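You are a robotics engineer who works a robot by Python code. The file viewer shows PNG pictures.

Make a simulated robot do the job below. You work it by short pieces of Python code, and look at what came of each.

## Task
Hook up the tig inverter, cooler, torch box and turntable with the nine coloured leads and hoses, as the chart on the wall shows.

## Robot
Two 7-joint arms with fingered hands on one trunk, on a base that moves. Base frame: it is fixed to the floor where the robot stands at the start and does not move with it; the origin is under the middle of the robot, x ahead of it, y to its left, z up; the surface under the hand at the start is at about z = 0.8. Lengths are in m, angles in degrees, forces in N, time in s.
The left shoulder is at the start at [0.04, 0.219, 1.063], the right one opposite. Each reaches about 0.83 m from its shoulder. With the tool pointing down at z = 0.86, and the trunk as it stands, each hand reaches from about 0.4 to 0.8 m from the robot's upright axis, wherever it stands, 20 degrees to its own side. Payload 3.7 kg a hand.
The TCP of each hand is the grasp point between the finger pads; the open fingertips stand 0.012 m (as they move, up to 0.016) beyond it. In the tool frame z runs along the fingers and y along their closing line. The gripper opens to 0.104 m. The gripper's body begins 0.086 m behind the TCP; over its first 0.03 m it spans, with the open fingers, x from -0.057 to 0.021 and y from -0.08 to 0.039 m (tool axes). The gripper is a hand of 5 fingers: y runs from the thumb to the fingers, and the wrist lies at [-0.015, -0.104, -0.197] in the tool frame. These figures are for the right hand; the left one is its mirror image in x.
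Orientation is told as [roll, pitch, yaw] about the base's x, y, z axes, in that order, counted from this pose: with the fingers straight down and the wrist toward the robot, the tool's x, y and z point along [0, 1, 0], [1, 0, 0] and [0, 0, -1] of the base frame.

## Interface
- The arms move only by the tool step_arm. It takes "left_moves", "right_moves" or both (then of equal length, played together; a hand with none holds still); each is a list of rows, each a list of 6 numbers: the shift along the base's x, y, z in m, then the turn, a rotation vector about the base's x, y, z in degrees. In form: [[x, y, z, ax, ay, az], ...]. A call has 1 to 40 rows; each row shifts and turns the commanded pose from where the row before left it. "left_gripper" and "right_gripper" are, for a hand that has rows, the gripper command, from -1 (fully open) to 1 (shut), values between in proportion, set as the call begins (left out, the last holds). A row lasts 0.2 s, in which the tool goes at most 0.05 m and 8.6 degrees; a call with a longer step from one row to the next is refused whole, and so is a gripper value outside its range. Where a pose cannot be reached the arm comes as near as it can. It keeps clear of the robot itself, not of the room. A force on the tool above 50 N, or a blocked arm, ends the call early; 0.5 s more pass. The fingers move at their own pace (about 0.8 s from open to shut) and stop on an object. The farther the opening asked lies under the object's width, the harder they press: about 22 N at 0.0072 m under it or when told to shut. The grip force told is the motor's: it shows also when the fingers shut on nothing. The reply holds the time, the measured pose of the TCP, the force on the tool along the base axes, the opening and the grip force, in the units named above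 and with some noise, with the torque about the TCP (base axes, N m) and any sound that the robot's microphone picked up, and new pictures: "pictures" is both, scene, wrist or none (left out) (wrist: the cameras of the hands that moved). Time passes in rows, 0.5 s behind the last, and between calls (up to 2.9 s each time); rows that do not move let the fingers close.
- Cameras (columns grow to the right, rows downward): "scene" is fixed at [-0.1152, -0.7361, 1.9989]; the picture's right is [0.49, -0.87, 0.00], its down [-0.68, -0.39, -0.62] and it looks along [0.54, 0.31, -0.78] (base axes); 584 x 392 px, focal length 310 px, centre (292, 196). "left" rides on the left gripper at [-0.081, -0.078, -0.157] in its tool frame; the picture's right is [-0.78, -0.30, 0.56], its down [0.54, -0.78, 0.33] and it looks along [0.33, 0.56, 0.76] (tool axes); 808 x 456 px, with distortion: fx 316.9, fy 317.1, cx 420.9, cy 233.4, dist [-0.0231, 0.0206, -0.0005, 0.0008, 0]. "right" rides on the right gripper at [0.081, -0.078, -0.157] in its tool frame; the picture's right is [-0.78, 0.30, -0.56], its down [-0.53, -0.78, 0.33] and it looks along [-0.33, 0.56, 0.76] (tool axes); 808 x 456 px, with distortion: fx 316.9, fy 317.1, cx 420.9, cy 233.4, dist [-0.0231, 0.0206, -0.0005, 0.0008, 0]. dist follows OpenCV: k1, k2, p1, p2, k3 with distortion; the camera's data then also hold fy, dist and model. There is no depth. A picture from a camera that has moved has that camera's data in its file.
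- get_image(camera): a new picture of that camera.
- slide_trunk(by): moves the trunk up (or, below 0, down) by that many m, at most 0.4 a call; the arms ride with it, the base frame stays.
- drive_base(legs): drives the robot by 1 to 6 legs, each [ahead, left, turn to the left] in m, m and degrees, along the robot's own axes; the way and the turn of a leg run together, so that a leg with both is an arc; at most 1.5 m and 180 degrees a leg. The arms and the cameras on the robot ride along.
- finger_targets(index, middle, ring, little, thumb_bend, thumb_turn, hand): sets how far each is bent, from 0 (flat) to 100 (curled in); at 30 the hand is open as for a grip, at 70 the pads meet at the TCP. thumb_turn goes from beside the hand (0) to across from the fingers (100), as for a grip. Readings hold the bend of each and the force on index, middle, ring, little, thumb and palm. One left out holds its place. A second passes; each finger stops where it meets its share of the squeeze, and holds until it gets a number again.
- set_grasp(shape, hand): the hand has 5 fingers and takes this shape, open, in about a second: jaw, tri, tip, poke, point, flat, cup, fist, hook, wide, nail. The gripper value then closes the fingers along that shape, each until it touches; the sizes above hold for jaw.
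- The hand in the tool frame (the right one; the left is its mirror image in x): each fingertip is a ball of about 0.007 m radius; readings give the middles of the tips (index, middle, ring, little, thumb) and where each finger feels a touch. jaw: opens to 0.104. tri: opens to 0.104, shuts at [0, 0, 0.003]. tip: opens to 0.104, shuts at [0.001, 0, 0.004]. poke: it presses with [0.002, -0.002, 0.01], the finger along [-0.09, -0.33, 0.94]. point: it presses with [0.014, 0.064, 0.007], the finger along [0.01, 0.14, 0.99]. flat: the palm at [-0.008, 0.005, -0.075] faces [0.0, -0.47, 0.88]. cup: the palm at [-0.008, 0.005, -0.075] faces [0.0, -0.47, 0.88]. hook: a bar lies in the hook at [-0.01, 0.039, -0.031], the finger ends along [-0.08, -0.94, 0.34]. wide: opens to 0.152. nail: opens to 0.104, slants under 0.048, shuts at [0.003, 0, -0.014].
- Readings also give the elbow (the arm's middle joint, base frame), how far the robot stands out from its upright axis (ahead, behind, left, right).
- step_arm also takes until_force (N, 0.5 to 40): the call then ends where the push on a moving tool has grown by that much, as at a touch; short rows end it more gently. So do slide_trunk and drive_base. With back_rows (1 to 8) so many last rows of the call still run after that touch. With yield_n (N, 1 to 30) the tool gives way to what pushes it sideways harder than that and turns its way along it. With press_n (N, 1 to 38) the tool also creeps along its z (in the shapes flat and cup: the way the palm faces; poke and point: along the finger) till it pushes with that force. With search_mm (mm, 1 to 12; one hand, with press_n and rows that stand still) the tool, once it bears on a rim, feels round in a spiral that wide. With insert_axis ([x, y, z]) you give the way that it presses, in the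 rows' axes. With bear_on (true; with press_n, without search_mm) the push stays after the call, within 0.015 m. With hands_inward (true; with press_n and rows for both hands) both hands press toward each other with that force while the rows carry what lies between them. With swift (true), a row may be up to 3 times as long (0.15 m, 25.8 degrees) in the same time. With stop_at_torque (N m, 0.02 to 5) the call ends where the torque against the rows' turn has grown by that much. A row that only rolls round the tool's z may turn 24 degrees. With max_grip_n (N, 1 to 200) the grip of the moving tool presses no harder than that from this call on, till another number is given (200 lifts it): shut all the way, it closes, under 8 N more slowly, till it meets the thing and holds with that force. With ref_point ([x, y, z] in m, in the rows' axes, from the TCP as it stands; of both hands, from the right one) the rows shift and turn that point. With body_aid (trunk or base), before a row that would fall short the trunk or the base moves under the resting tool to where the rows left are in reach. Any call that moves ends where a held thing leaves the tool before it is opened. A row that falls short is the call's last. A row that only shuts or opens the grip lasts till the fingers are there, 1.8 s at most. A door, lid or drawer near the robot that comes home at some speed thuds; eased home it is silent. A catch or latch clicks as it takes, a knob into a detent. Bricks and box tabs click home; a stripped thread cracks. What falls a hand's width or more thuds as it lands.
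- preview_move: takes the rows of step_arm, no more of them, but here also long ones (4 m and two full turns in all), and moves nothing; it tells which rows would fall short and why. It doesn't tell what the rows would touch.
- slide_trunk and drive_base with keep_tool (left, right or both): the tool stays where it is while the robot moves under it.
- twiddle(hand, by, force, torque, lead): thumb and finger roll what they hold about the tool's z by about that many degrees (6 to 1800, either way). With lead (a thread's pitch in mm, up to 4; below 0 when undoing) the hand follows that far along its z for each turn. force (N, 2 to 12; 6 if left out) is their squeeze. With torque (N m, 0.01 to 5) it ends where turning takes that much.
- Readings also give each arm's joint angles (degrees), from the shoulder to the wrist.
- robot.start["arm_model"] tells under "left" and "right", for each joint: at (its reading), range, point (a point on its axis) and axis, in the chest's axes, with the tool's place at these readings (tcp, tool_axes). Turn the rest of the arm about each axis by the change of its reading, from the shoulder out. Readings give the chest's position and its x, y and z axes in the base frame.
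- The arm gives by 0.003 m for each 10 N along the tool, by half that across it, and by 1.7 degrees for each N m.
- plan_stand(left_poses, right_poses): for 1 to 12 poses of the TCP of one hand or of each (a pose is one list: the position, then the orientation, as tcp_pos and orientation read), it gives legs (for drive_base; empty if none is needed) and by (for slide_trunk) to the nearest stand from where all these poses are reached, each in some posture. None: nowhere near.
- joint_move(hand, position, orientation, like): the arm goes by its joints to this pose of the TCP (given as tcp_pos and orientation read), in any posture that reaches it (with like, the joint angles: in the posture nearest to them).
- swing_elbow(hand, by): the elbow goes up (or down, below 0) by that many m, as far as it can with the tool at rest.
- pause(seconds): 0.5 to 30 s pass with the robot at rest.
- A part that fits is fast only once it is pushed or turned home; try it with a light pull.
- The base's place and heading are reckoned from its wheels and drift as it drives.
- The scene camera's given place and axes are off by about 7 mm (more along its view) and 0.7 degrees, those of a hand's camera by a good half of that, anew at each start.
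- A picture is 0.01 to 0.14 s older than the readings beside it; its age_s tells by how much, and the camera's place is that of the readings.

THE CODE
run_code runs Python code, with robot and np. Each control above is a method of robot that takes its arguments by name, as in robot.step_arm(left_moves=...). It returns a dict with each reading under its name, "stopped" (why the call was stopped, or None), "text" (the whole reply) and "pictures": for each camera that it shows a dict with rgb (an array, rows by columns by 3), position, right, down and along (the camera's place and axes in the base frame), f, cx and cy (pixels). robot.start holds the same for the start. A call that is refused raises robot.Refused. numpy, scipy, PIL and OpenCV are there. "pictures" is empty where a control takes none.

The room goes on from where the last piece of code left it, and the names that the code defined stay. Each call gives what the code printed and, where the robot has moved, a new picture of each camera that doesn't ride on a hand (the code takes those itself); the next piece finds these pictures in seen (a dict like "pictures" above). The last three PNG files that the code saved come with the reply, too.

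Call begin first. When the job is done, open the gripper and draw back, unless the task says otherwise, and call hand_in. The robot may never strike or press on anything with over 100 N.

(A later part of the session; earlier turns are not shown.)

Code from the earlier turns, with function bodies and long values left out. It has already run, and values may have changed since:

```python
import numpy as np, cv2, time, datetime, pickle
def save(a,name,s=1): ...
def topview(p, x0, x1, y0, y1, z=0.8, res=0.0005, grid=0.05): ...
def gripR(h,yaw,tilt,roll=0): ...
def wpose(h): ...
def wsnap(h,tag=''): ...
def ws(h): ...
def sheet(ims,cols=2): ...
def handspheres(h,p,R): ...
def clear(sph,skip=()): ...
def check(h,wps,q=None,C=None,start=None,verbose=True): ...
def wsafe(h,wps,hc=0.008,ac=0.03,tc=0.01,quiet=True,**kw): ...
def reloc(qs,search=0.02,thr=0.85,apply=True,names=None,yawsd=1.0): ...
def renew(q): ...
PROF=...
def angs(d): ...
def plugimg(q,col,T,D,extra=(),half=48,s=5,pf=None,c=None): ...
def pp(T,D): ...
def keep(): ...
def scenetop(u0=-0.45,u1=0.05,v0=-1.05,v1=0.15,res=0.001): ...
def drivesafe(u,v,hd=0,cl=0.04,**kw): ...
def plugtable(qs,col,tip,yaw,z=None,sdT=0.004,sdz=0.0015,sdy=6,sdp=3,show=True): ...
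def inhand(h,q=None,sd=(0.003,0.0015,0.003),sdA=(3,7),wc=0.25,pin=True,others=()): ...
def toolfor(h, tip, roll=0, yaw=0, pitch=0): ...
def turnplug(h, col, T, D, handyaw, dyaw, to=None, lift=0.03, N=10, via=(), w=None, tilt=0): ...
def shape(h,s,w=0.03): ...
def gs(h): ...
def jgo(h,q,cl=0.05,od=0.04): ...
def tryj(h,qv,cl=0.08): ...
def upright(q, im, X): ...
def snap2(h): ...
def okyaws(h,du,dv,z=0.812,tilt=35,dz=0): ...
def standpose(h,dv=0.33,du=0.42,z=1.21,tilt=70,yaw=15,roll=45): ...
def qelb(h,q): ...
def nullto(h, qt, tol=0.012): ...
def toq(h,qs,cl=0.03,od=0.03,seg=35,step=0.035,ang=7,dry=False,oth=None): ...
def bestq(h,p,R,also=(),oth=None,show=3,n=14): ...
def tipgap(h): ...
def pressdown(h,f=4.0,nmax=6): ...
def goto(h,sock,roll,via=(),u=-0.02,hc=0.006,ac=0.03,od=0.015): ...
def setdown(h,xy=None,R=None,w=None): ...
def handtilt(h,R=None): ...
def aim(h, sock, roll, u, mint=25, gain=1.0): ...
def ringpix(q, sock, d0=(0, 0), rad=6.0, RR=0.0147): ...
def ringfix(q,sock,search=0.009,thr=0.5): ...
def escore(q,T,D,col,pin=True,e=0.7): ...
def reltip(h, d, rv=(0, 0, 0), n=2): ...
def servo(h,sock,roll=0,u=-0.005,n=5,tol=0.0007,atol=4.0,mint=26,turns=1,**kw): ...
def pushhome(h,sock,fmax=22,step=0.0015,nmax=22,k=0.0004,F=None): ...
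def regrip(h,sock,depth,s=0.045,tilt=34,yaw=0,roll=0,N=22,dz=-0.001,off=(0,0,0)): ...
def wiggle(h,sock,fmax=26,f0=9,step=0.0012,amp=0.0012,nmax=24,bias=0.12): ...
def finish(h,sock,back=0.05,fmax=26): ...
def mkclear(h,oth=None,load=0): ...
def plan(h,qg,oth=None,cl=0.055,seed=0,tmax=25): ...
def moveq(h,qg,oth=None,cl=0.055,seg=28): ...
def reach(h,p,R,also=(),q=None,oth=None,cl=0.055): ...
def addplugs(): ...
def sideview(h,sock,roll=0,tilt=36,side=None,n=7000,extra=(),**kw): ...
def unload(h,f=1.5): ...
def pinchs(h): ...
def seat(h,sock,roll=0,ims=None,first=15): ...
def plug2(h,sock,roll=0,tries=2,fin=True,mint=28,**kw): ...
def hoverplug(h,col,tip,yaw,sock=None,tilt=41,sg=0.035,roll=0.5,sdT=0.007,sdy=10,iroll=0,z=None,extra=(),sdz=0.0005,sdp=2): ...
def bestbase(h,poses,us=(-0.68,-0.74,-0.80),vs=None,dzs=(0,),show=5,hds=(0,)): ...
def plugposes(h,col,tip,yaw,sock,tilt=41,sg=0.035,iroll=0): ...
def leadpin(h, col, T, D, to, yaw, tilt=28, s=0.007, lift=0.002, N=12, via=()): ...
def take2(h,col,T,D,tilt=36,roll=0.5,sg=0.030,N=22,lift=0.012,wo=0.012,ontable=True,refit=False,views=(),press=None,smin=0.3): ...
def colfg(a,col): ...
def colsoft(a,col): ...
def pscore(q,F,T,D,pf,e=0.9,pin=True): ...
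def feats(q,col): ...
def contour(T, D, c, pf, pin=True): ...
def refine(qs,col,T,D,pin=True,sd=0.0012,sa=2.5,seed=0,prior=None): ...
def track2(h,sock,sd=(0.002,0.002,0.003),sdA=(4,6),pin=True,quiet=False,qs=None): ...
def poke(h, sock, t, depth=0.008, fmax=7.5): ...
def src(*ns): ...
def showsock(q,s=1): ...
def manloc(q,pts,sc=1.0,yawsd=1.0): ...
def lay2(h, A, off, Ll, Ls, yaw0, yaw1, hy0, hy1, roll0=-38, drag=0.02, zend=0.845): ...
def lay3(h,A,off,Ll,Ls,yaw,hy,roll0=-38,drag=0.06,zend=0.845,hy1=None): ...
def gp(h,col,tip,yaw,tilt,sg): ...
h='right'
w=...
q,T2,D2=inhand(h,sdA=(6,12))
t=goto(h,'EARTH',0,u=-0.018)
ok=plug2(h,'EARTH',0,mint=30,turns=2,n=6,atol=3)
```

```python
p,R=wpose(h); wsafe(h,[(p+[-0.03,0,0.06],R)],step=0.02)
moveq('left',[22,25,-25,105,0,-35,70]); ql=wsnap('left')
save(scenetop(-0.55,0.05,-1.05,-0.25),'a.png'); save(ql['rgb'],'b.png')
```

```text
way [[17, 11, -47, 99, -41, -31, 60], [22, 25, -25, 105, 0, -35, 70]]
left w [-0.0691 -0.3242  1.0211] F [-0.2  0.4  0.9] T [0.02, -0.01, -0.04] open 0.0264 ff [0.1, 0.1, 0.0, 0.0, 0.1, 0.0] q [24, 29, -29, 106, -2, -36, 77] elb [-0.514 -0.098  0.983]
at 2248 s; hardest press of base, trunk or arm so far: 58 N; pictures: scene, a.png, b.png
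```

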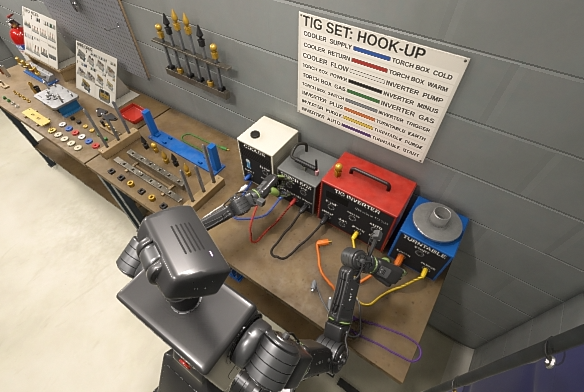

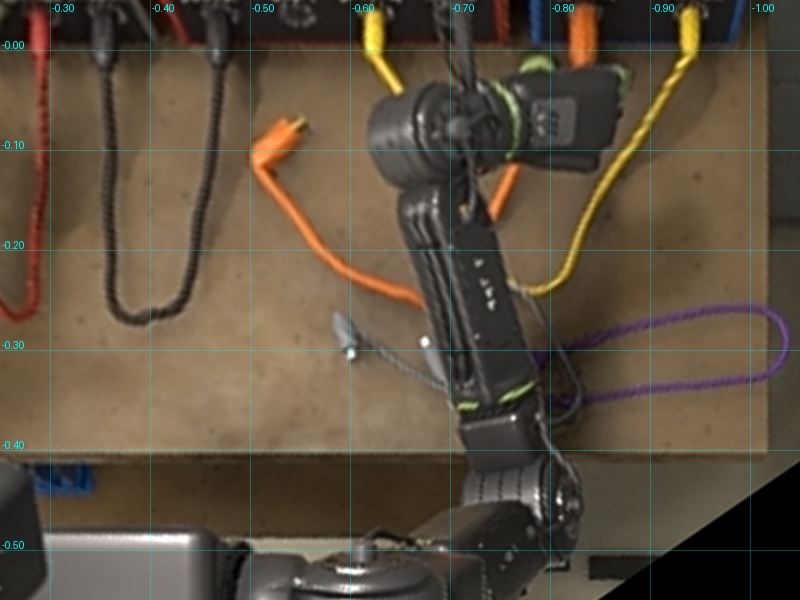

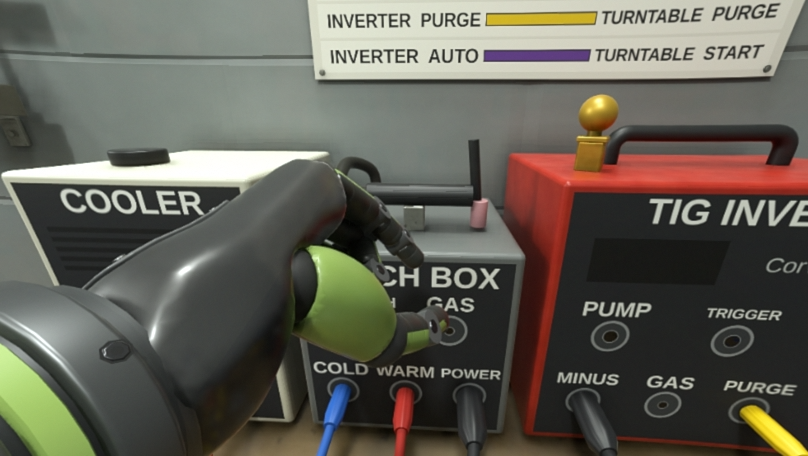

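```python
ps=plugposes(h,'orange',(-0.07,-0.555),-48,'PLUS',sg=0.045)
print([clear(handspheres(h,*x)) for x in ps])
o=bestbase(h,ps,us=(-0.68,-0.74),vs=np.arange(-0.5,-0.1,0.05),dzs=(0,-0.05))
```

```text
[(0.044, 'cam', 'inv'), (0.014, 'knuck', 'table'), (0.061, 'thumb', 'p_IPURGE'), (0.038, 'thumb', 'p_IPURGE'), (-0.003, 'cam', 'inv')]
   37.6 base -0.68 -0.15 dz 0.00 hd 0 margin 16 arm 0.068 trunk 0.036 [42, -7, 10, 53, -65, -95, 144]
   35.6 base -0.68 -0.15 dz -0.05 hd 0 margin 15 arm 0.067 trunk 0.034 [44, -8, 11, 61, -68, -99, 136]
   32.2 base -0.68 -0.20 dz 0.00 hd 0 margin 12 arm 0.068 trunk 0.026 [43, -11, 7, 51, -66, -99, 148]
   30.3 base -0.68 -0.20 dz -0.05 hd 0 margin 11 arm 0.067 trunk 0.024 [44, -12, 8, 59, -68, -103, 140]
   25.7 base -0.68 -0.25 dz -0.05 hd 0 margin 7 arm 0.067 trunk 0.018 [45, -16, 4, 55, -68, -106, 145]
at 2248 s; hardest press of base, trunk or arm so far: 58 N; pictures: none, as the robot has not moved
```

```python
c=np.array([-0.097,-0.525,0.8185]); c2=np.array([-0.135,-0.60,0.8185])
for tl in(-12,-20):
    ps=[(c+[0,0,0.06],gripR('right',132,tl)),(c,gripR('right',132,tl)),((c+c2)/2+[0,0,0.03],gripR('right',160,tl)),(c2,gripR('right',190,tl))]
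    print(tl); o=bestbase('right',ps,us=(-0.68,-0.74),vs=np.arange(-0.56,-0.3,0.05),show=4)
    print([clear(handspheres('right',*x)) for x in ps])
```

```text
-12
   58.5 base -0.68 -0.46 dz 0.00 hd 0 margin 44 arm 0.101 trunk 0.100 [51, 23, -59, 83, 37, -61, 5]
   58.1 base -0.68 -0.51 dz 0.00 hd 0 margin 37 arm 0.100 trunk 0.086 [52, 16, -61, 79, 34, -62, 9]
   58.1 base -0.68 -0.41 dz 0.00 hd 0 margin 46 arm 0.102 trunk 0.113 [49, 29, -56, 86, 42, -59, 1]
   57.7 base -0.68 -0.56 dz 0.00 hd 0 margin 29 arm 0.100 trunk 0.070 [54, 8, -63, 73, 31, -63, 12]
[(0.045, 'knuck', 'inv'), (0.025, 'knuck', 'p_MINUS'), (0.061, 'curl', 'p_IPURGE'), (0.049, 'thumb', 'table')]
-20
   58.5 base -0.68 -0.46 dz 0.00 hd 0 margin 42 arm 0.127 trunk 0.094 [49, 21, -59, 86, 27, -64, 7]
   58.1 base -0.68 -0.51 dz 0.00 hd 0 margin 35 arm 0.112 trunk 0.079 [50, 14, -61, 82, 23, -65, 10]
   58.1 base -0.68 -0.41 dz 0.00 hd 0 margin 49 arm 0.128 trunk 0.108 [47, 28, -57, 89, 31, -62, 3]
   58.0 base -0.74 -0.46 dz 0.00 hd 0 margin 32 arm 0.128 trunk 0.089 [55, 15, -60, 68, 32, -56, -1]
[(0.052, 'knuck', 'inv'), (0.026, 'knuck', 'p_MINUS'), (0.069, 'curl', 'p_IPURGE'), (0.046, 'thumb', 'table')]
at 2248 s; hardest press of base, trunk or arm so far: 58 N; pictures: none, as the robot has not moved
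```

```python
moveq('left',[12,32,-20,118,10,-45,80])
R=gripR(h,132,-18); reach(h,c+[0,0,0.075],R,also=[(c,R),(c2,gripR(h,190,-18))]); q=wsnap(h); x=reloc([q]); q=renew(q)
T,D=plugtable([q],'orange',(-0.07,-0.555),-48,sdT=0.008,sdy=12,sdz=0.0005,sdp=2)
save(sheet([q['rgb'],plugimg(q,'orange',T,D,half=56,s=4)],2),'a.png')
```

```text
way [[12, 32, -20, 118, 10, -45, 80]]
left w [-0.1371 -0.3016  1.0001] F [0.3 0.5 0.7] T [0.02, 0.04, -0.01] open 0.0264 ff [0.0, 0.1, 0.1, 0.1, 0.0, 0.0] q [13, 36, -23, 118, 8, -44, 86] elb [-0.565 -0.061  0.982]
   q [47, 19, -53, 86, 28, -67, 2] margin 40 arm 0.121 other 0.195 trunk 0.086
   way [[36, 19, -37, 100, 3, -81, 53], [47, 19, -53, 86, 28, -67, 2]]
right w [-0.0938 -0.5221  0.8938] F [ 0.3 -0.4 -0.3] T [0.02, -0.04, 0.0] open 0.0356 ff [0.1, 0.0, 0.0, 0.1, 0.1, 0.0] q [49, 20, -56, 86, 29, -66, 4] elb [-0.404 -0.772  1.044]
reloc: too few rings 1
orange tip [-0.0702 -0.5468  0.8115] yaw -46.5 pitch -0.1 score 0.77
at 2258 s; hardest press of base, trunk or arm so far: 58 N; pictures: scene, a.png
```

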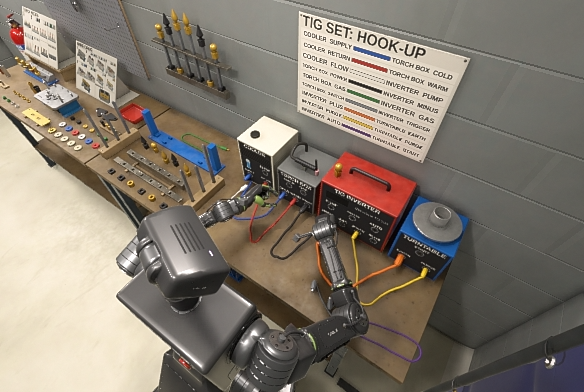

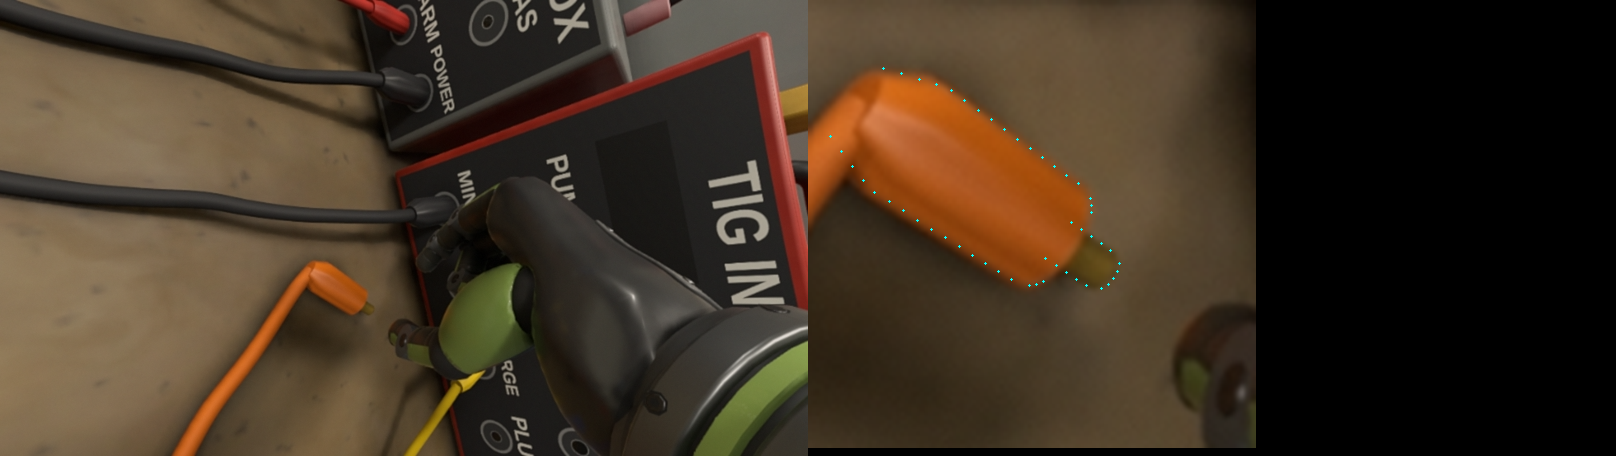

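```python
c=check(h,[(np.array([-0.097,-0.52,0.84]),gripR(h,133,-18)),(np.array([-0.097,-0.54,0.84]),gripR(h,168,-18)),(np.array([-0.097,-0.555,0.82]),gripR(h,203,-18))])
T2,D2=turnplug(h,'orange',T,D,angs(D)[0]+180,68,to=(-0.097,-0.555),lift=0.015,N=14,tilt=-18); print(pp(T2,D2))
q=wsnap(h); T,D=plugtable([q],'orange',T2[:2],angs(D2)[0],sdT=0.008,sdy=15,sdz=0.0005,sdp=2)
save(sheet([q['rgb'],plugimg(q,'orange',T,D,half=56,s=4)],2),'a.png')
```

```text
check right hand (0.033, 'knuck', 'p_MINUS') arm (0.058, 'fore', 'inv') tip (0.009, 'tcp', 'table') ikerr 0.000 margin 40 q2max 26 [57, 17, -59, 43, 95, -70, -110]
check right hand (0.043, 'knuck', 'p_MINUS') arm (0.161, 'fore', 'inv') tip (0.044, 'tcp', 'table') ikerr 0.000 margin 42 q2max 20 [46, 19, -57, 82, 27, -60, 3]
STOPPED: stopped in row 11 (right hand): the force on the tool changed by as much as was asked; the commanded pose now lies on the row's line, as far along as the tool got
touch True tips low [0.8033 0.8551 0.8036]
right w [-0.1013 -0.518   0.814 ] F [0.9 0.6 2.7] T [0.05, -0.02, -0.05] open 0.018 ff [15.8, 0.0, 0.0, 0.1, 13.2, 0.0] q [44, 19, -59, 78, 26, -54, 4] elb [-0.42  -0.764  1.017]
check right hand (0.03, 'knuck', 'p_MINUS') arm (0.061, 'fore', 'inv') tip (0.018, 'tcp', 'table') ikerr 0.000 margin 41 q2max 26 [58, 19, -60, 46, 96, -69, -107]
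STOPPED: stopped in row 10 (right hand): the force on the tool changed by as much as was asked; the commanded pose now lies on the row's line, as far along as the tool got
touch True tips low [0.8033 0.8668 0.8045]
tip [-0.0595 -0.5402  0.8115] yaw 21.5 pitch -0.1
orange tip [-0.0567 -0.542   0.8123] yaw 17.7 pitch 0.9 score 0.64
at 2276 s; hardest press of base, trunk or arm so far: 58 N; pictures: scene, a.png
```

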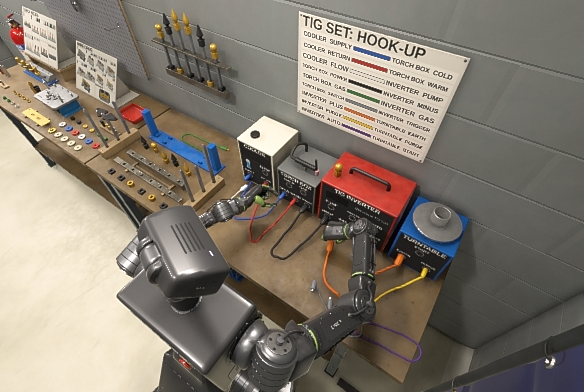

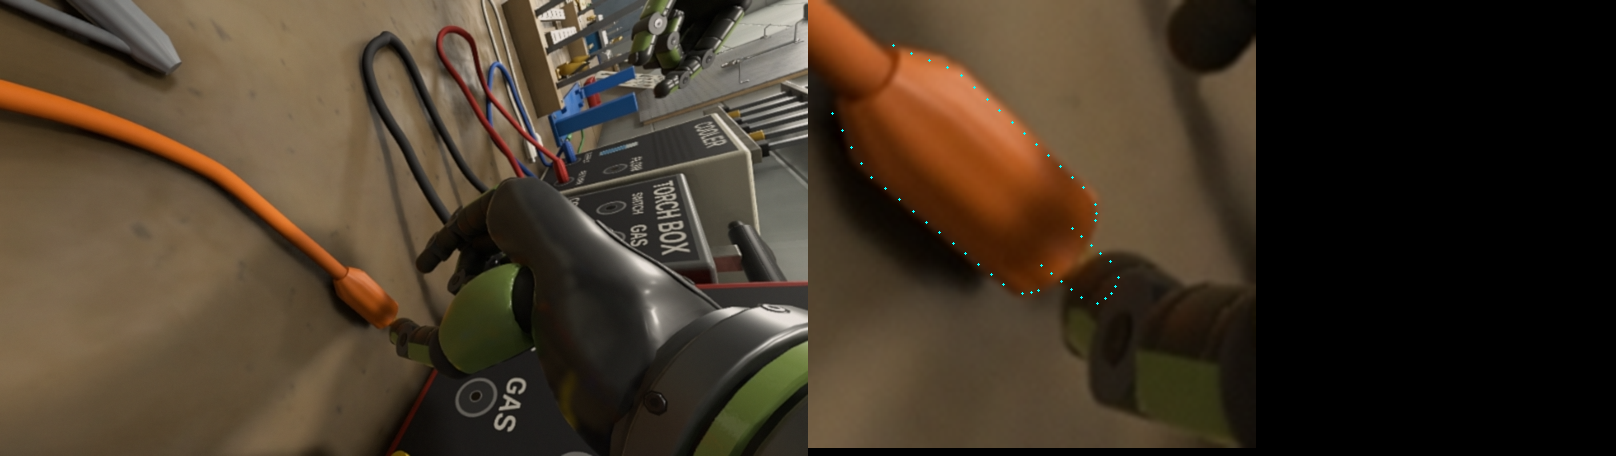

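```python
ps=plugposes(h,'orange',(-0.057,-0.542),18,'PLUS',sg=0.045)
o=bestbase(h,ps,us=(-0.68,-0.74),vs=np.arange(-0.51,-0.2,0.05),dzs=(0,))
```

```text
54.1 base -0.68 -0.21 dz 0.00 hd 0 margin 31 arm 0.083 trunk 0.037 [13, 16, -1, 96, -13, -64, 92]
   51.7 base -0.68 -0.26 dz 0.00 hd 0 margin 33 arm 0.083 trunk 0.023 [13, 11, -6, 98, -20, -67, 95]
   49.5 base -0.68 -0.31 dz 0.00 hd 0 margin 30 arm 0.083 trunk 0.010 [14, 7, -11, 98, -26, -71, 99]
   45.6 base -0.68 -0.36 dz 0.00 hd 0 margin 26 arm 0.083 trunk -0.002 [15, 3, -17, 96, -31, -74, 103]
   39.8 base -0.68 -0.41 dz 0.00 hd 0 margin 22 arm 0.083 trunk -0.013 [17, -1, -22, 93, -36, -76, 108]
at 2276 s; hardest press of base, trunk or arm so far: 58 N; pictures: none, as the robot has not moved
```

```python
moveq(h,[30,25,-35,110,10,-70,55]); drivesafe(-0.68,-0.29,0)
T,D,q=hoverplug(h,'orange',(-0.057,-0.542),18,'PLUS',sg=0.045)
ok,ims=take2(h,'orange',T,D,tilt=41,sg=0.045,N=22); print(ok); save(sheet(ims,3),'b.png')
```

```text
way [[49, 21, -46, 81, 71, -74, -29], [30, 25, -35, 110, 10, -70, 55]]
right w [-0.12   -0.5675  0.9624] F [0.5 0.2 0.2] T [-0.01, 0.01, -0.02] open 0.0324 ff [0.0, 0.1, 0.1, 0.0, 0.0, 0.0] q [30, 24, -34, 110, 10, -71, 54] elb [-0.478 -0.797  0.988]
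drive clearance (0.069, 'left wrist', 'rod3')
base [-0.682 -0.291 -0.364]
   q [23, 29, -31, 102, -9, -80, 118] margin 35 arm 0.083 other 0.322 trunk 0.081
   way [[23, 29, -31, 102, -9, -80, 118]]
right w [-0.0999 -0.5556  0.9042] F [ 0.2  0.7 -0.2] T [0.0, 0.02, 0.03] open 0.0344 ff [0.1, 0.0, 0.0, 0.0, 0.0, 0.1] q [23, 28, -30, 101, -10, -81, 116] elb [-0.512 -0.648  0.977]
reloc n=5 rms 0.08 px  du 0.5 dv 1.1 mm yaw 0.22 dz 0.2 ['AUTO', 'IGAS', 'PLUS', 'PUMP', 'TRIGGER']
orange tip [-0.0571 -0.5416  0.8113] yaw 16.7 pitch -0.5 score 0.80
   centring 0.1 mm, s off -1.7, fit 0.82
STOPPED: stopped in row 4 (right hand): the held thing left the tool; the commanded pose is now the measured one
touch True tips low [0.8059 0.8395 0.8066]
  open 0.0147 motor 22.0 ff [22.1, 0.0, 0.0, 0.1, 22.2, 0.0] tips [[0.5, 14.8, 3.7], [-0.6, -15.5, 2.2]] touch [(0, [-0.1, -3.9, 0.2]), (4, [0.7, 3.7, 1.3])]
   gap 30.4 mm F [-0.02, 0.14, 0.11]
  open 0.0147 motor 21.9 ff [21.8, 0.1, 0.0, 0.1, 21.7, 0.1] tips [[0.5, 14.8, 3.7], [0.6, -16.2, 3.2]] touch [(0, [0.6, -4.4, 0.2]), (4, [0.4, 3.4, 0.1])]
inhand [ 0.0359 -0.0039  0.0311] tilt 40.8 skew -3.8 moved mm [ 2.4 -4.  -3.3] score 0.82 gaps [15.8 38.5 15.4] s [45.8 91.8 44. ] | world tip [-0.0599 -0.5377  0.8271] yaw 20.3 pitch -0.0
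True
at 2303 s; hardest press of base, trunk or arm so far: 58 N; pictures: scene, a.png, b.png
```

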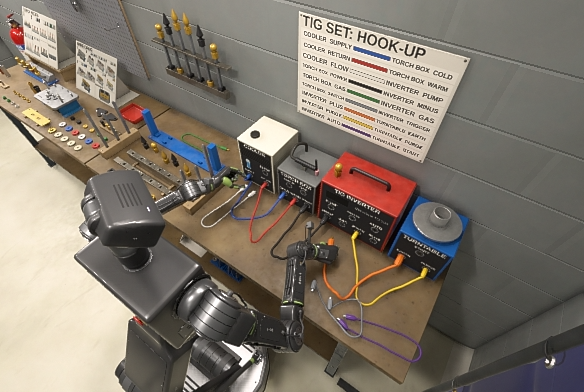

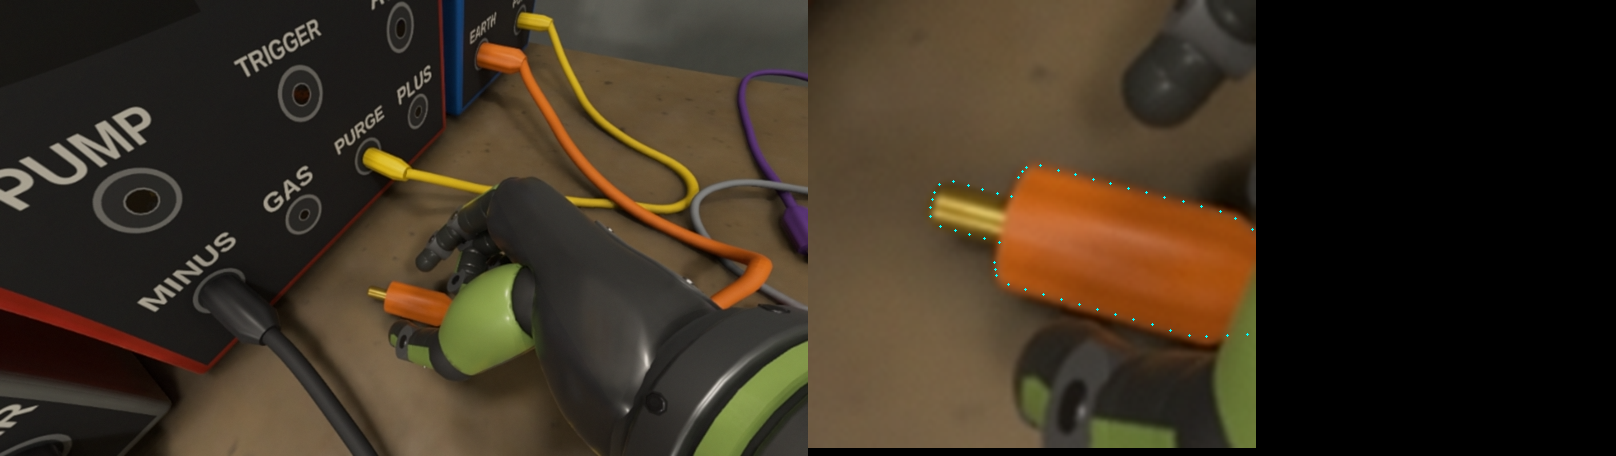

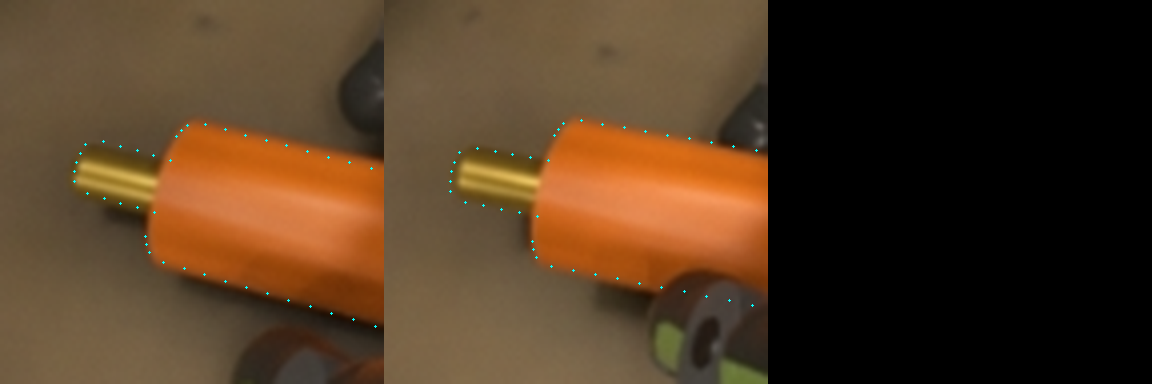

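```python
w=[toolfor(h,(-0.06,-0.55,0.885),yaw=15),toolfor(h,(-0.055,-0.65,0.892),yaw=5),toolfor(h,(-0.04,-0.6964,0.88),yaw=0),toolfor(h,(-0.035,-0.6964,0.864),yaw=0)]
wsafe(h,w,step=0.012,ang=4,quiet=False); gs(h)
q,T2,D2=inhand(h,sdA=(6,12))
sideview(h,'PLUS',tilt=39,az=(18,40),el=(0,35))
t=goto(h,'PLUS',0,u=-0.018); save(sheet([t['qs'][0]['rgb'],t['qs'][1]['rgb']],1),'b.png'); save(t['im'],'a.png')
```

```text
check right hand (0.047, 'knuck', 'table') arm (0.119, 'fore', 'table') tip (0.036, 'tcp', 'table') ikerr 0.000 margin 31 q2max 28 [25, 28, -22, 82, -15, -77, 126]
  open 0.0148 motor 22.0 ff [21.3, 0.1, 0.1, 0.1, 21.3, 0.0] tips [[0.5, 14.8, 3.7], [0.7, -17.1, 3.0]] touch [(0, [0.2, -3.9, 0.2]), (4, [0.6, 4.5, 0.9])]
inhand [ 0.0335 -0.0011  0.0356] tilt 45.9 skew -0.9 moved mm [-2.4  2.7  4.5] score 0.85 gaps [15.3 36.1 14.9] s [46.2 96.7 46. ] | world tip [-0.0352 -0.6988  0.861 ] yaw -2.9 pitch -5.1
   side -37.1 d 0.38 el 14 az 40 [644. 136.] cl 0.039 0.143 tcp [-0.07 -0.46  0.99] [43, 0, -61, 70, -52, -13, 46]
   side -39.0 d 0.39 el 14 az 38 [561. 252.] cl 0.042 0.123 tcp [-0.07 -0.5   0.95] [47, -5, -58, 49, -20, 15, 43]
   side -39.4 d 0.40 el 15 az 28 [722. 179.] cl 0.033 0.129 tcp [-0.06 -0.47  1.05] [47, -1, -49, 60, -38, 24, 17]
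   way [[13, 22, -32, 106, -15, 13, 55], [21, 12, -41, 92, -38, 12, 45], [43, 0, -61, 70, -52, -13, 46]]
left w [-0.0635 -0.4652  0.9901] F [ 0.  -0.5 -0.2] T [0.0, 0.01, 0.03] open 0.0264 ff [0.0, 0.0, 0.0, 0.1, 0.0, 0.0] q [42, -1, -57, 70, -46, -11, 36] elb [-0.42  -0.096  1.001]
   end posture [33, 25, -24, 67, -18, -65, 129] err 0.000 margin 41 clear (0.025, 'thumb', 'p_IPURGE') (0.129, 'fore', 'table') other 0.059
  off mm [-18.7   1.6  -0.6] yaw 0.8 pitch 3.2 fit 0.95 0.50 moved 1.1 pinch 0.4 rings 1.00 1.00 (0.2 1.0 mm) tilt 43/46
   end clearance (0.027, 'thumb', 'p_IPURGE')
at 2318 s; hardest press of base, trunk or arm so far: 58 N; pictures: scene, b.png, a.png
```

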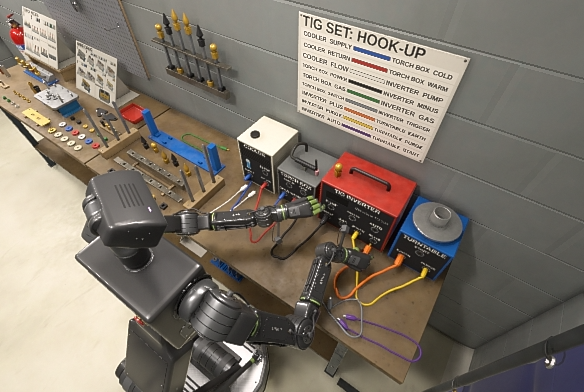

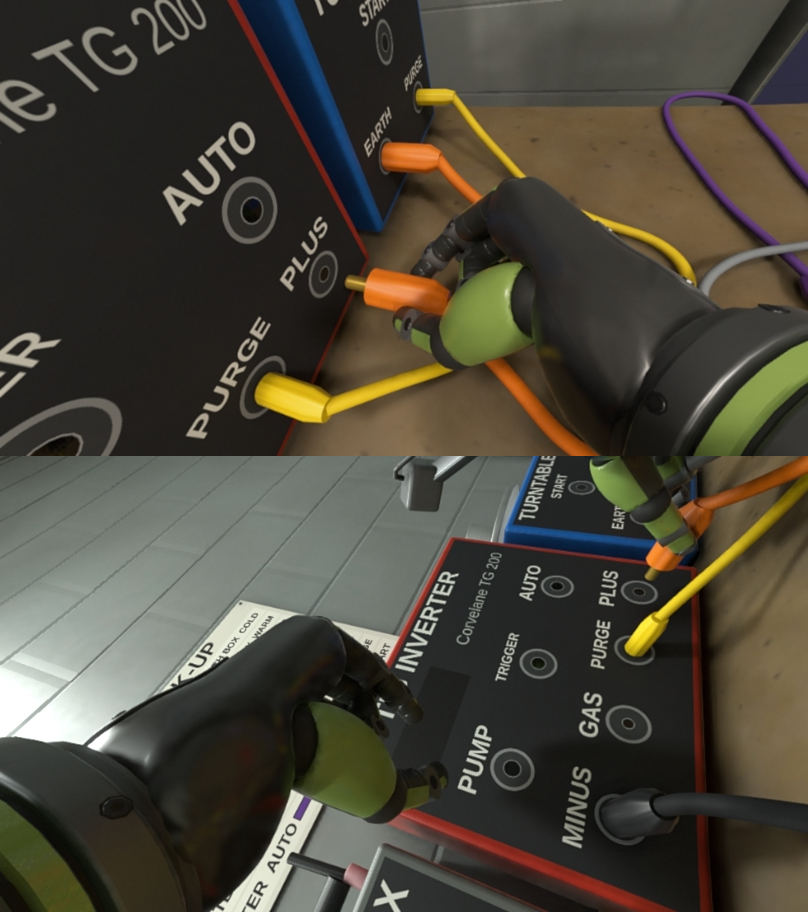

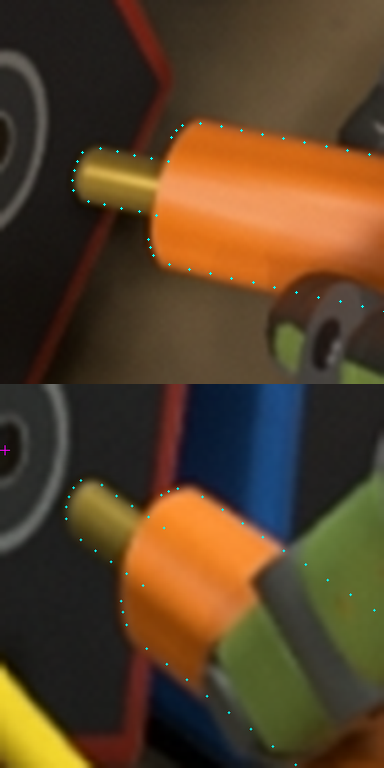

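```python
ok=plug2(h,'PLUS',0,mint=30,turns=2,n=6,atol=3); print(ok)
```

```text
off mm [-18.8   1.5  -0.5] yaw 1.2 pitch 3.9 fit 0.95 0.50 moved 0.2 pinch 0.8 rings 1.00 1.00 (0.2 1.0 mm) tilt 42/46
  off mm [-7.  -0.1  1.5] yaw 0.5 pitch 0.2 fit 0.90 0.46 moved 0.7 pinch 0.5 rings 0.95 0.94 (0.4 1.0 mm) tilt 42/42
  off mm [-5.6 -0.1  0.4] yaw 0.4 pitch 0.1 fit 0.89 0.44 moved 0.8 pinch 0.5 rings 0.90 0.95 (0.4 1.0 mm) tilt 42/42
  off mm [10.   0.1  0.4] yaw 0.8 pitch 2.0 fit 0.82 0.37 moved 2.5 pinch 0.9 rings 0.85 0.72 (0.7 1.1 mm) tilt 40/42
   poke -1.0:0.1 0.5:-0.3 2.0:0.1 3.5:0.4 5.0:-0.5 6.5:-2.4 8.0:-4.3 9.5:-5.2 11.0:-4.2 lever [0.3 0. ] lat [0. 0.]
push 10.8:[-4, 0, 0] 10.8:[-4, 0, 0] 12.2:[-6, 0, 0] 12.5:[-7, 0, 0] 13.4:[-9, 0, 0] 13.9:[-11, 0, 1] 14.4:[-10, 0, 1] 14.9:[-12, -1, 1] 14.5:[-15, 0, 1] lat mm [0.7 1.2]
  off mm [14.1 -0.5 -0.2] yaw -1.4 pitch -1.2 fit 0.89 0.39 moved 1.2 pinch 1.0 rings 0.67 0.81 (0.1 0.9 mm) tilt 43/42
  off mm [13.8 -0.3  0.4] yaw -0.8 pitch 0.2 fit 0.88 0.37 moved 0.5 pinch 0.6 rings 0.68 0.75 (0.0 1.0 mm) tilt 42/42
  open 0.0157 motor 22.0 ff [21.9, 0.0, 0.0, 0.0, 20.5, 0.1] tips [[1.0, 16.2, 3.9], [-0.3, -15.4, 2.9]] touch [(0, [0.3, -3.4, -0.4]), (4, [0.7, 4.9, -0.3])]
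push 13.9:[-2, 0, 0] 14.6:[-4, 0, 0] 15.0:[-7, 1, 0] 15.3:[-9, 0, 0] 15.8:[-12, 0, 0] 17.6:[-11, 0, 0] 19.1:[-11, 0, 1]heard: snap lat mm [0.6 0. ]
pull (u mm, N) [(18.6, -6.8), (17.6, -4.9), (17.4, -3.1), (17.3, -1.0), (16.3, 1.2), (17.1, 4.2)]
DONE 10 PLUS
True
at 2364 s; hardest press of base, trunk or arm so far: 58 N; pictures: scene, a.png
```

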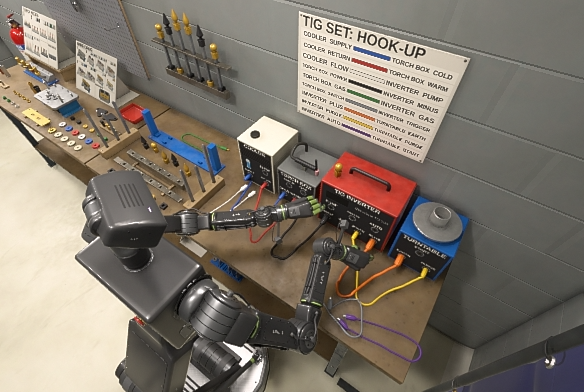

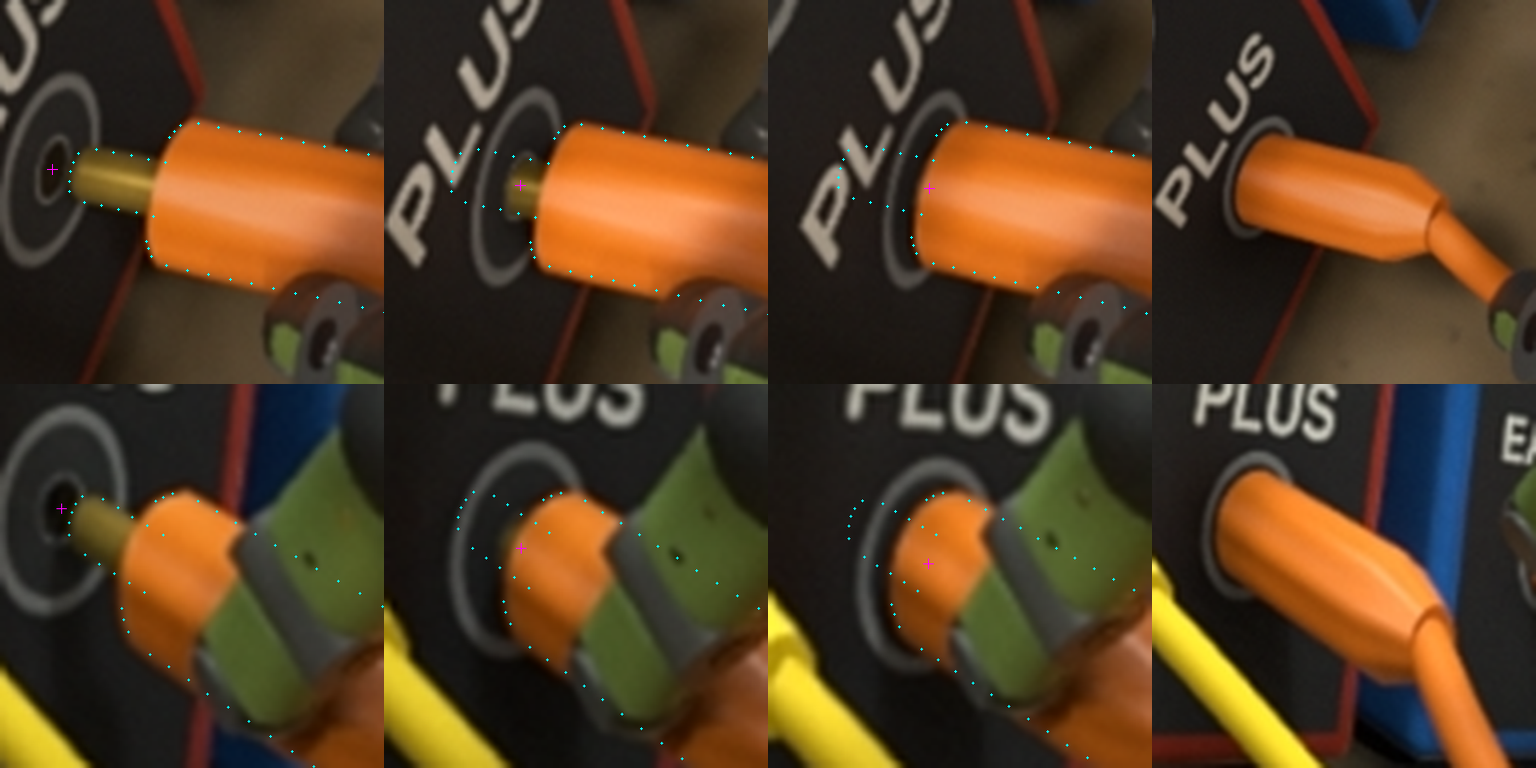

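```python
print(PROF)
p,R=wpose(h); wsafe(h,[(p+[-0.03,0,0.06],R)],step=0.02)
moveq('left',[12,22,-25,122,0,-20,40]); moveq('right',[30,35,-30,118,10,-70,60]); qr=wsnap('right')
save(scenetop(-0.45,0.2,-1.05,0.55,res=0.001),'a.png'); save(qr['rgb'],'b.png')
```

```text
{'hose': [0.016, 0.003, 0.008, 0.026, 0.012, 0.0063, 0.0045], 'power': [0.0168, 0.0044, 0.0115, 0.038, 0.014, 0.007, 0.005], 'signal': [0.011, 0.0056, 0.0098, 0.028, 0.012, 0.004, 0.003], 'gas': [0.015, 0.0025, 0.008, 0.026, 0.012, 0.0063, 0.0045]}
   way [[25, 11, -42, 103, -14, -16, 37], [12, 22, -25, 122, 0, -20, 40]]
left w [-0.162  -0.2363  1.0972] F [ 1.   0.8 -0.2] T [0.03, 0.01, -0.02] open 0.0264 ff [0.0, 0.0, 0.0, 0.0, 0.0, 0.0] q [14, 26, -28, 122, -7, -20, 50] elb [-0.552  0.059  0.955]
   way [[30, 35, -30, 118, 10, -70, 60]]
right w [-0.115  -0.4683  1.0236] F [ 0.2 -0.1 -0.6] T [0.02, 0.02, -0.03] open 0.0333 ff [0.0, 0.0, 0.0, 0.0, 0.0, 0.1] q [32, 36, -32, 118, 10, -70, 62] elb [-0.489 -0.686  1.018]
at 2376 s; hardest press of base, trunk or arm so far: 58 N; pictures: scene, a.png, b.png
```

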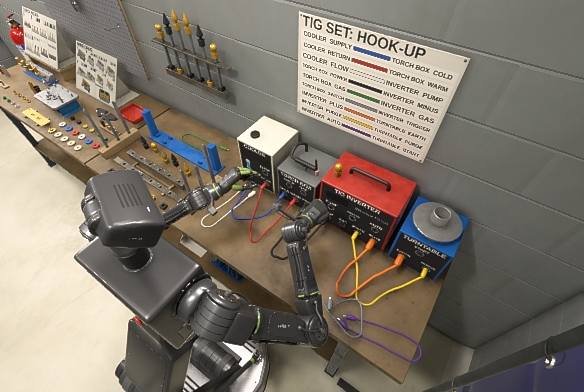

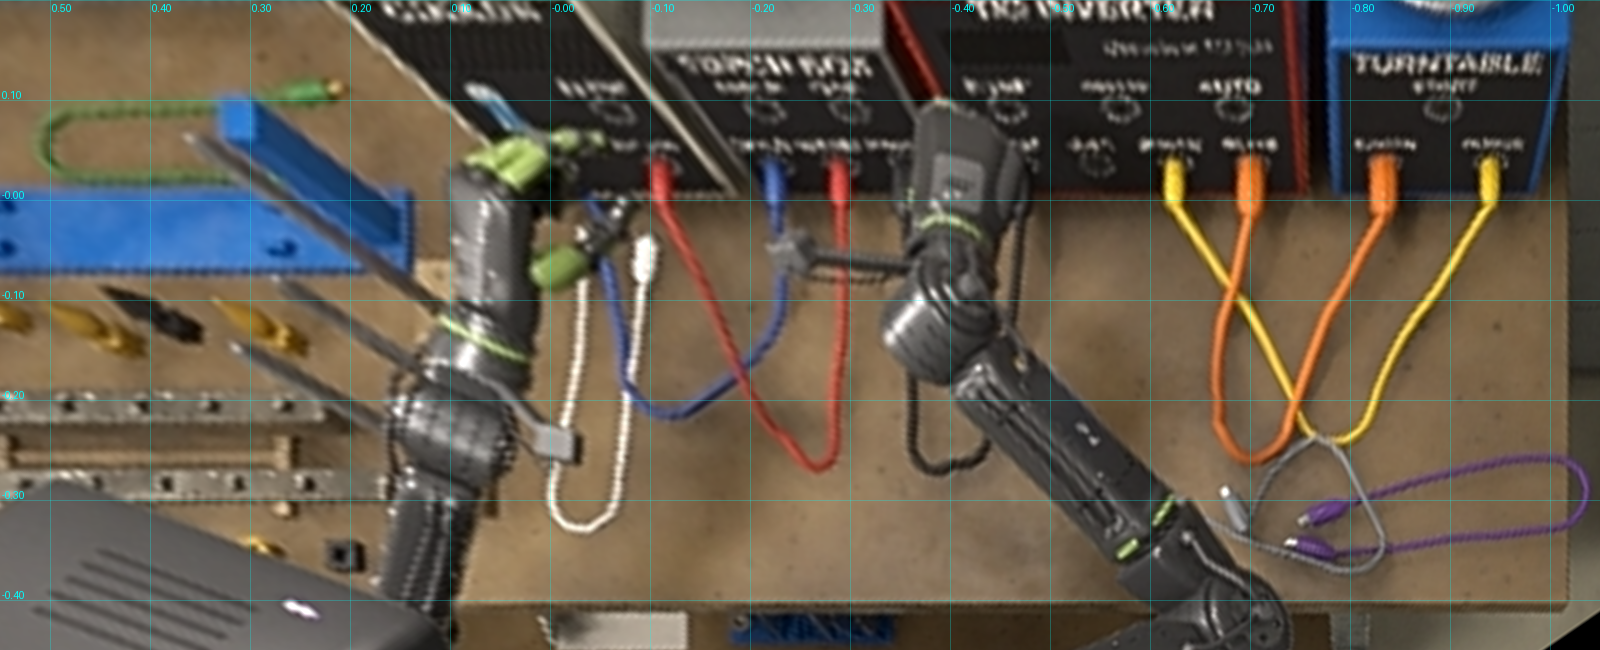

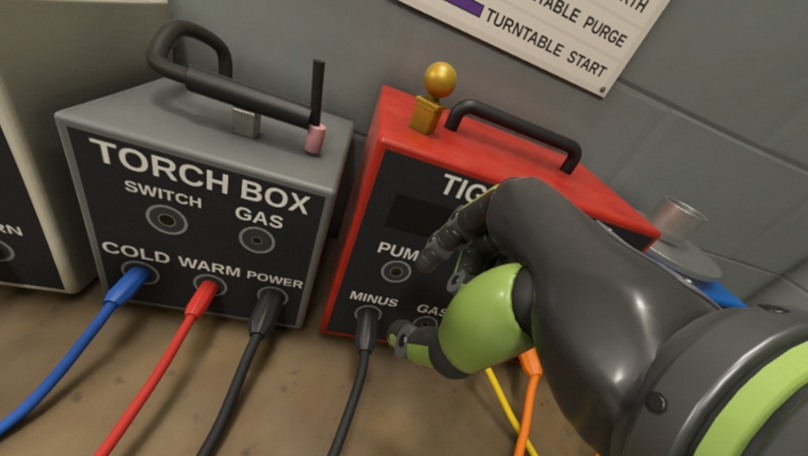

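```python
keep(); drivesafe(-1.08,-0.29,0)
moveq('left',[38,14,-5,128,-10,0,10]); moveq('right',[65,45,-35,115,20,-40,35]); shape('right','tri',0.03)
drivesafe(-1.08,0.53,0); drivesafe(-1.0,0.54,37); drivesafe(-0.72,0.54,37); ws('right')
qr=wsnap('right'); save(qr['rgb'],'b.png')
```

```text
drive clearance (0.131, 'right tcp', 'inv')
base [-1.083 -0.287  0.117]
   way [[38, 14, -5, 128, -10, 0, 10]]
left w [-0.6484 -0.1021  1.4672] F [ 0.1 -0.8 -0.4] T [0.01, -0.01, -0.03] open 0.0264 ff [0.0, 0.0, 0.1, 0.0, 0.0, 0.0] q [38, 14, -4, 128, -28, 0, 29] elb [-0.841  0.012  1.   ]
   way [[65, 45, -35, 115, 20, -40, 35]]
right w [-0.4908 -0.4415  1.3665] F [-1.   0.1 -0.1] T [-0.02, -0.02, -0.06] open 0.0333 ff [0.0, 0.0, 0.1, 0.0, 0.0, 0.0] q [63, 43, -32, 115, 20, -41, 32] elb [-0.82  -0.713  1.139]
drive clearance (0.348, 'right upper', 'screen')
base [-1.088  0.535  0.917]
drive clearance (0.22, 'right upper', 'parts')
base [-1.008  0.541 37.517]
drive clearance (0.175, 'right upper', 'parts')
base [-0.711  0.536 37.317]
right w [-0.1433  0.7675  1.3667] F [0.2 0.5 0.4] T [-0.02, 0.01, -0.02] open 0.0298 ff [0.0, 0.0, 0.1, 0.1, 0.0, 0.0] q [63, 43, -32, 115, 20, -41, 32] elb [-0.246  0.355  1.139]
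at 2400 s; hardest press of base, trunk or arm so far: 58 N; pictures: scene, b.png
```

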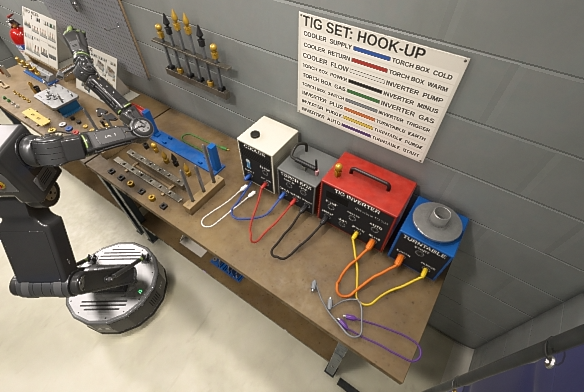

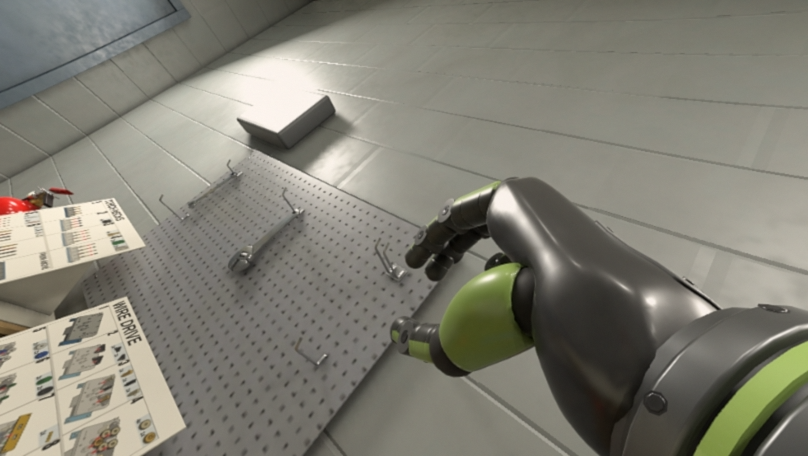

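```python
h='right'; R=gripR(h,85,0,-15)
reach(h,np.array([0.02,0.44,1.08]),R,also=[(np.array([0.07,0.46,0.82]),gripR(h,85,0,-10))],cl=0.06)
q1=wsnap(h); save(q1['rgb'],'b.png',1.5); save(topview(q1,-0.15,0.22,0.1,0.72,z=0.805,res=0.0005),'a.png')
```

```text
q [44, 71, -31, 102, 33, -81, 61] margin 34 arm 0.045 other 0.339 trunk 0.166
   way [[44, 71, -31, 102, 33, -81, 61]]
right w [0.0194 0.4405 1.0826] F [-0.6  0.5  0.3] T [-0.01, 0.0, 0.03] open 0.03 ff [0.1, 0.0, 0.1, 0.0, 0.0, 0.0] q [44, 71, -31, 102, 33, -82, 60] elb [-0.296  0.203  1.167]
at 2406 s; hardest press of base, trunk or arm so far: 58 N; pictures: scene, b.png, a.png
```

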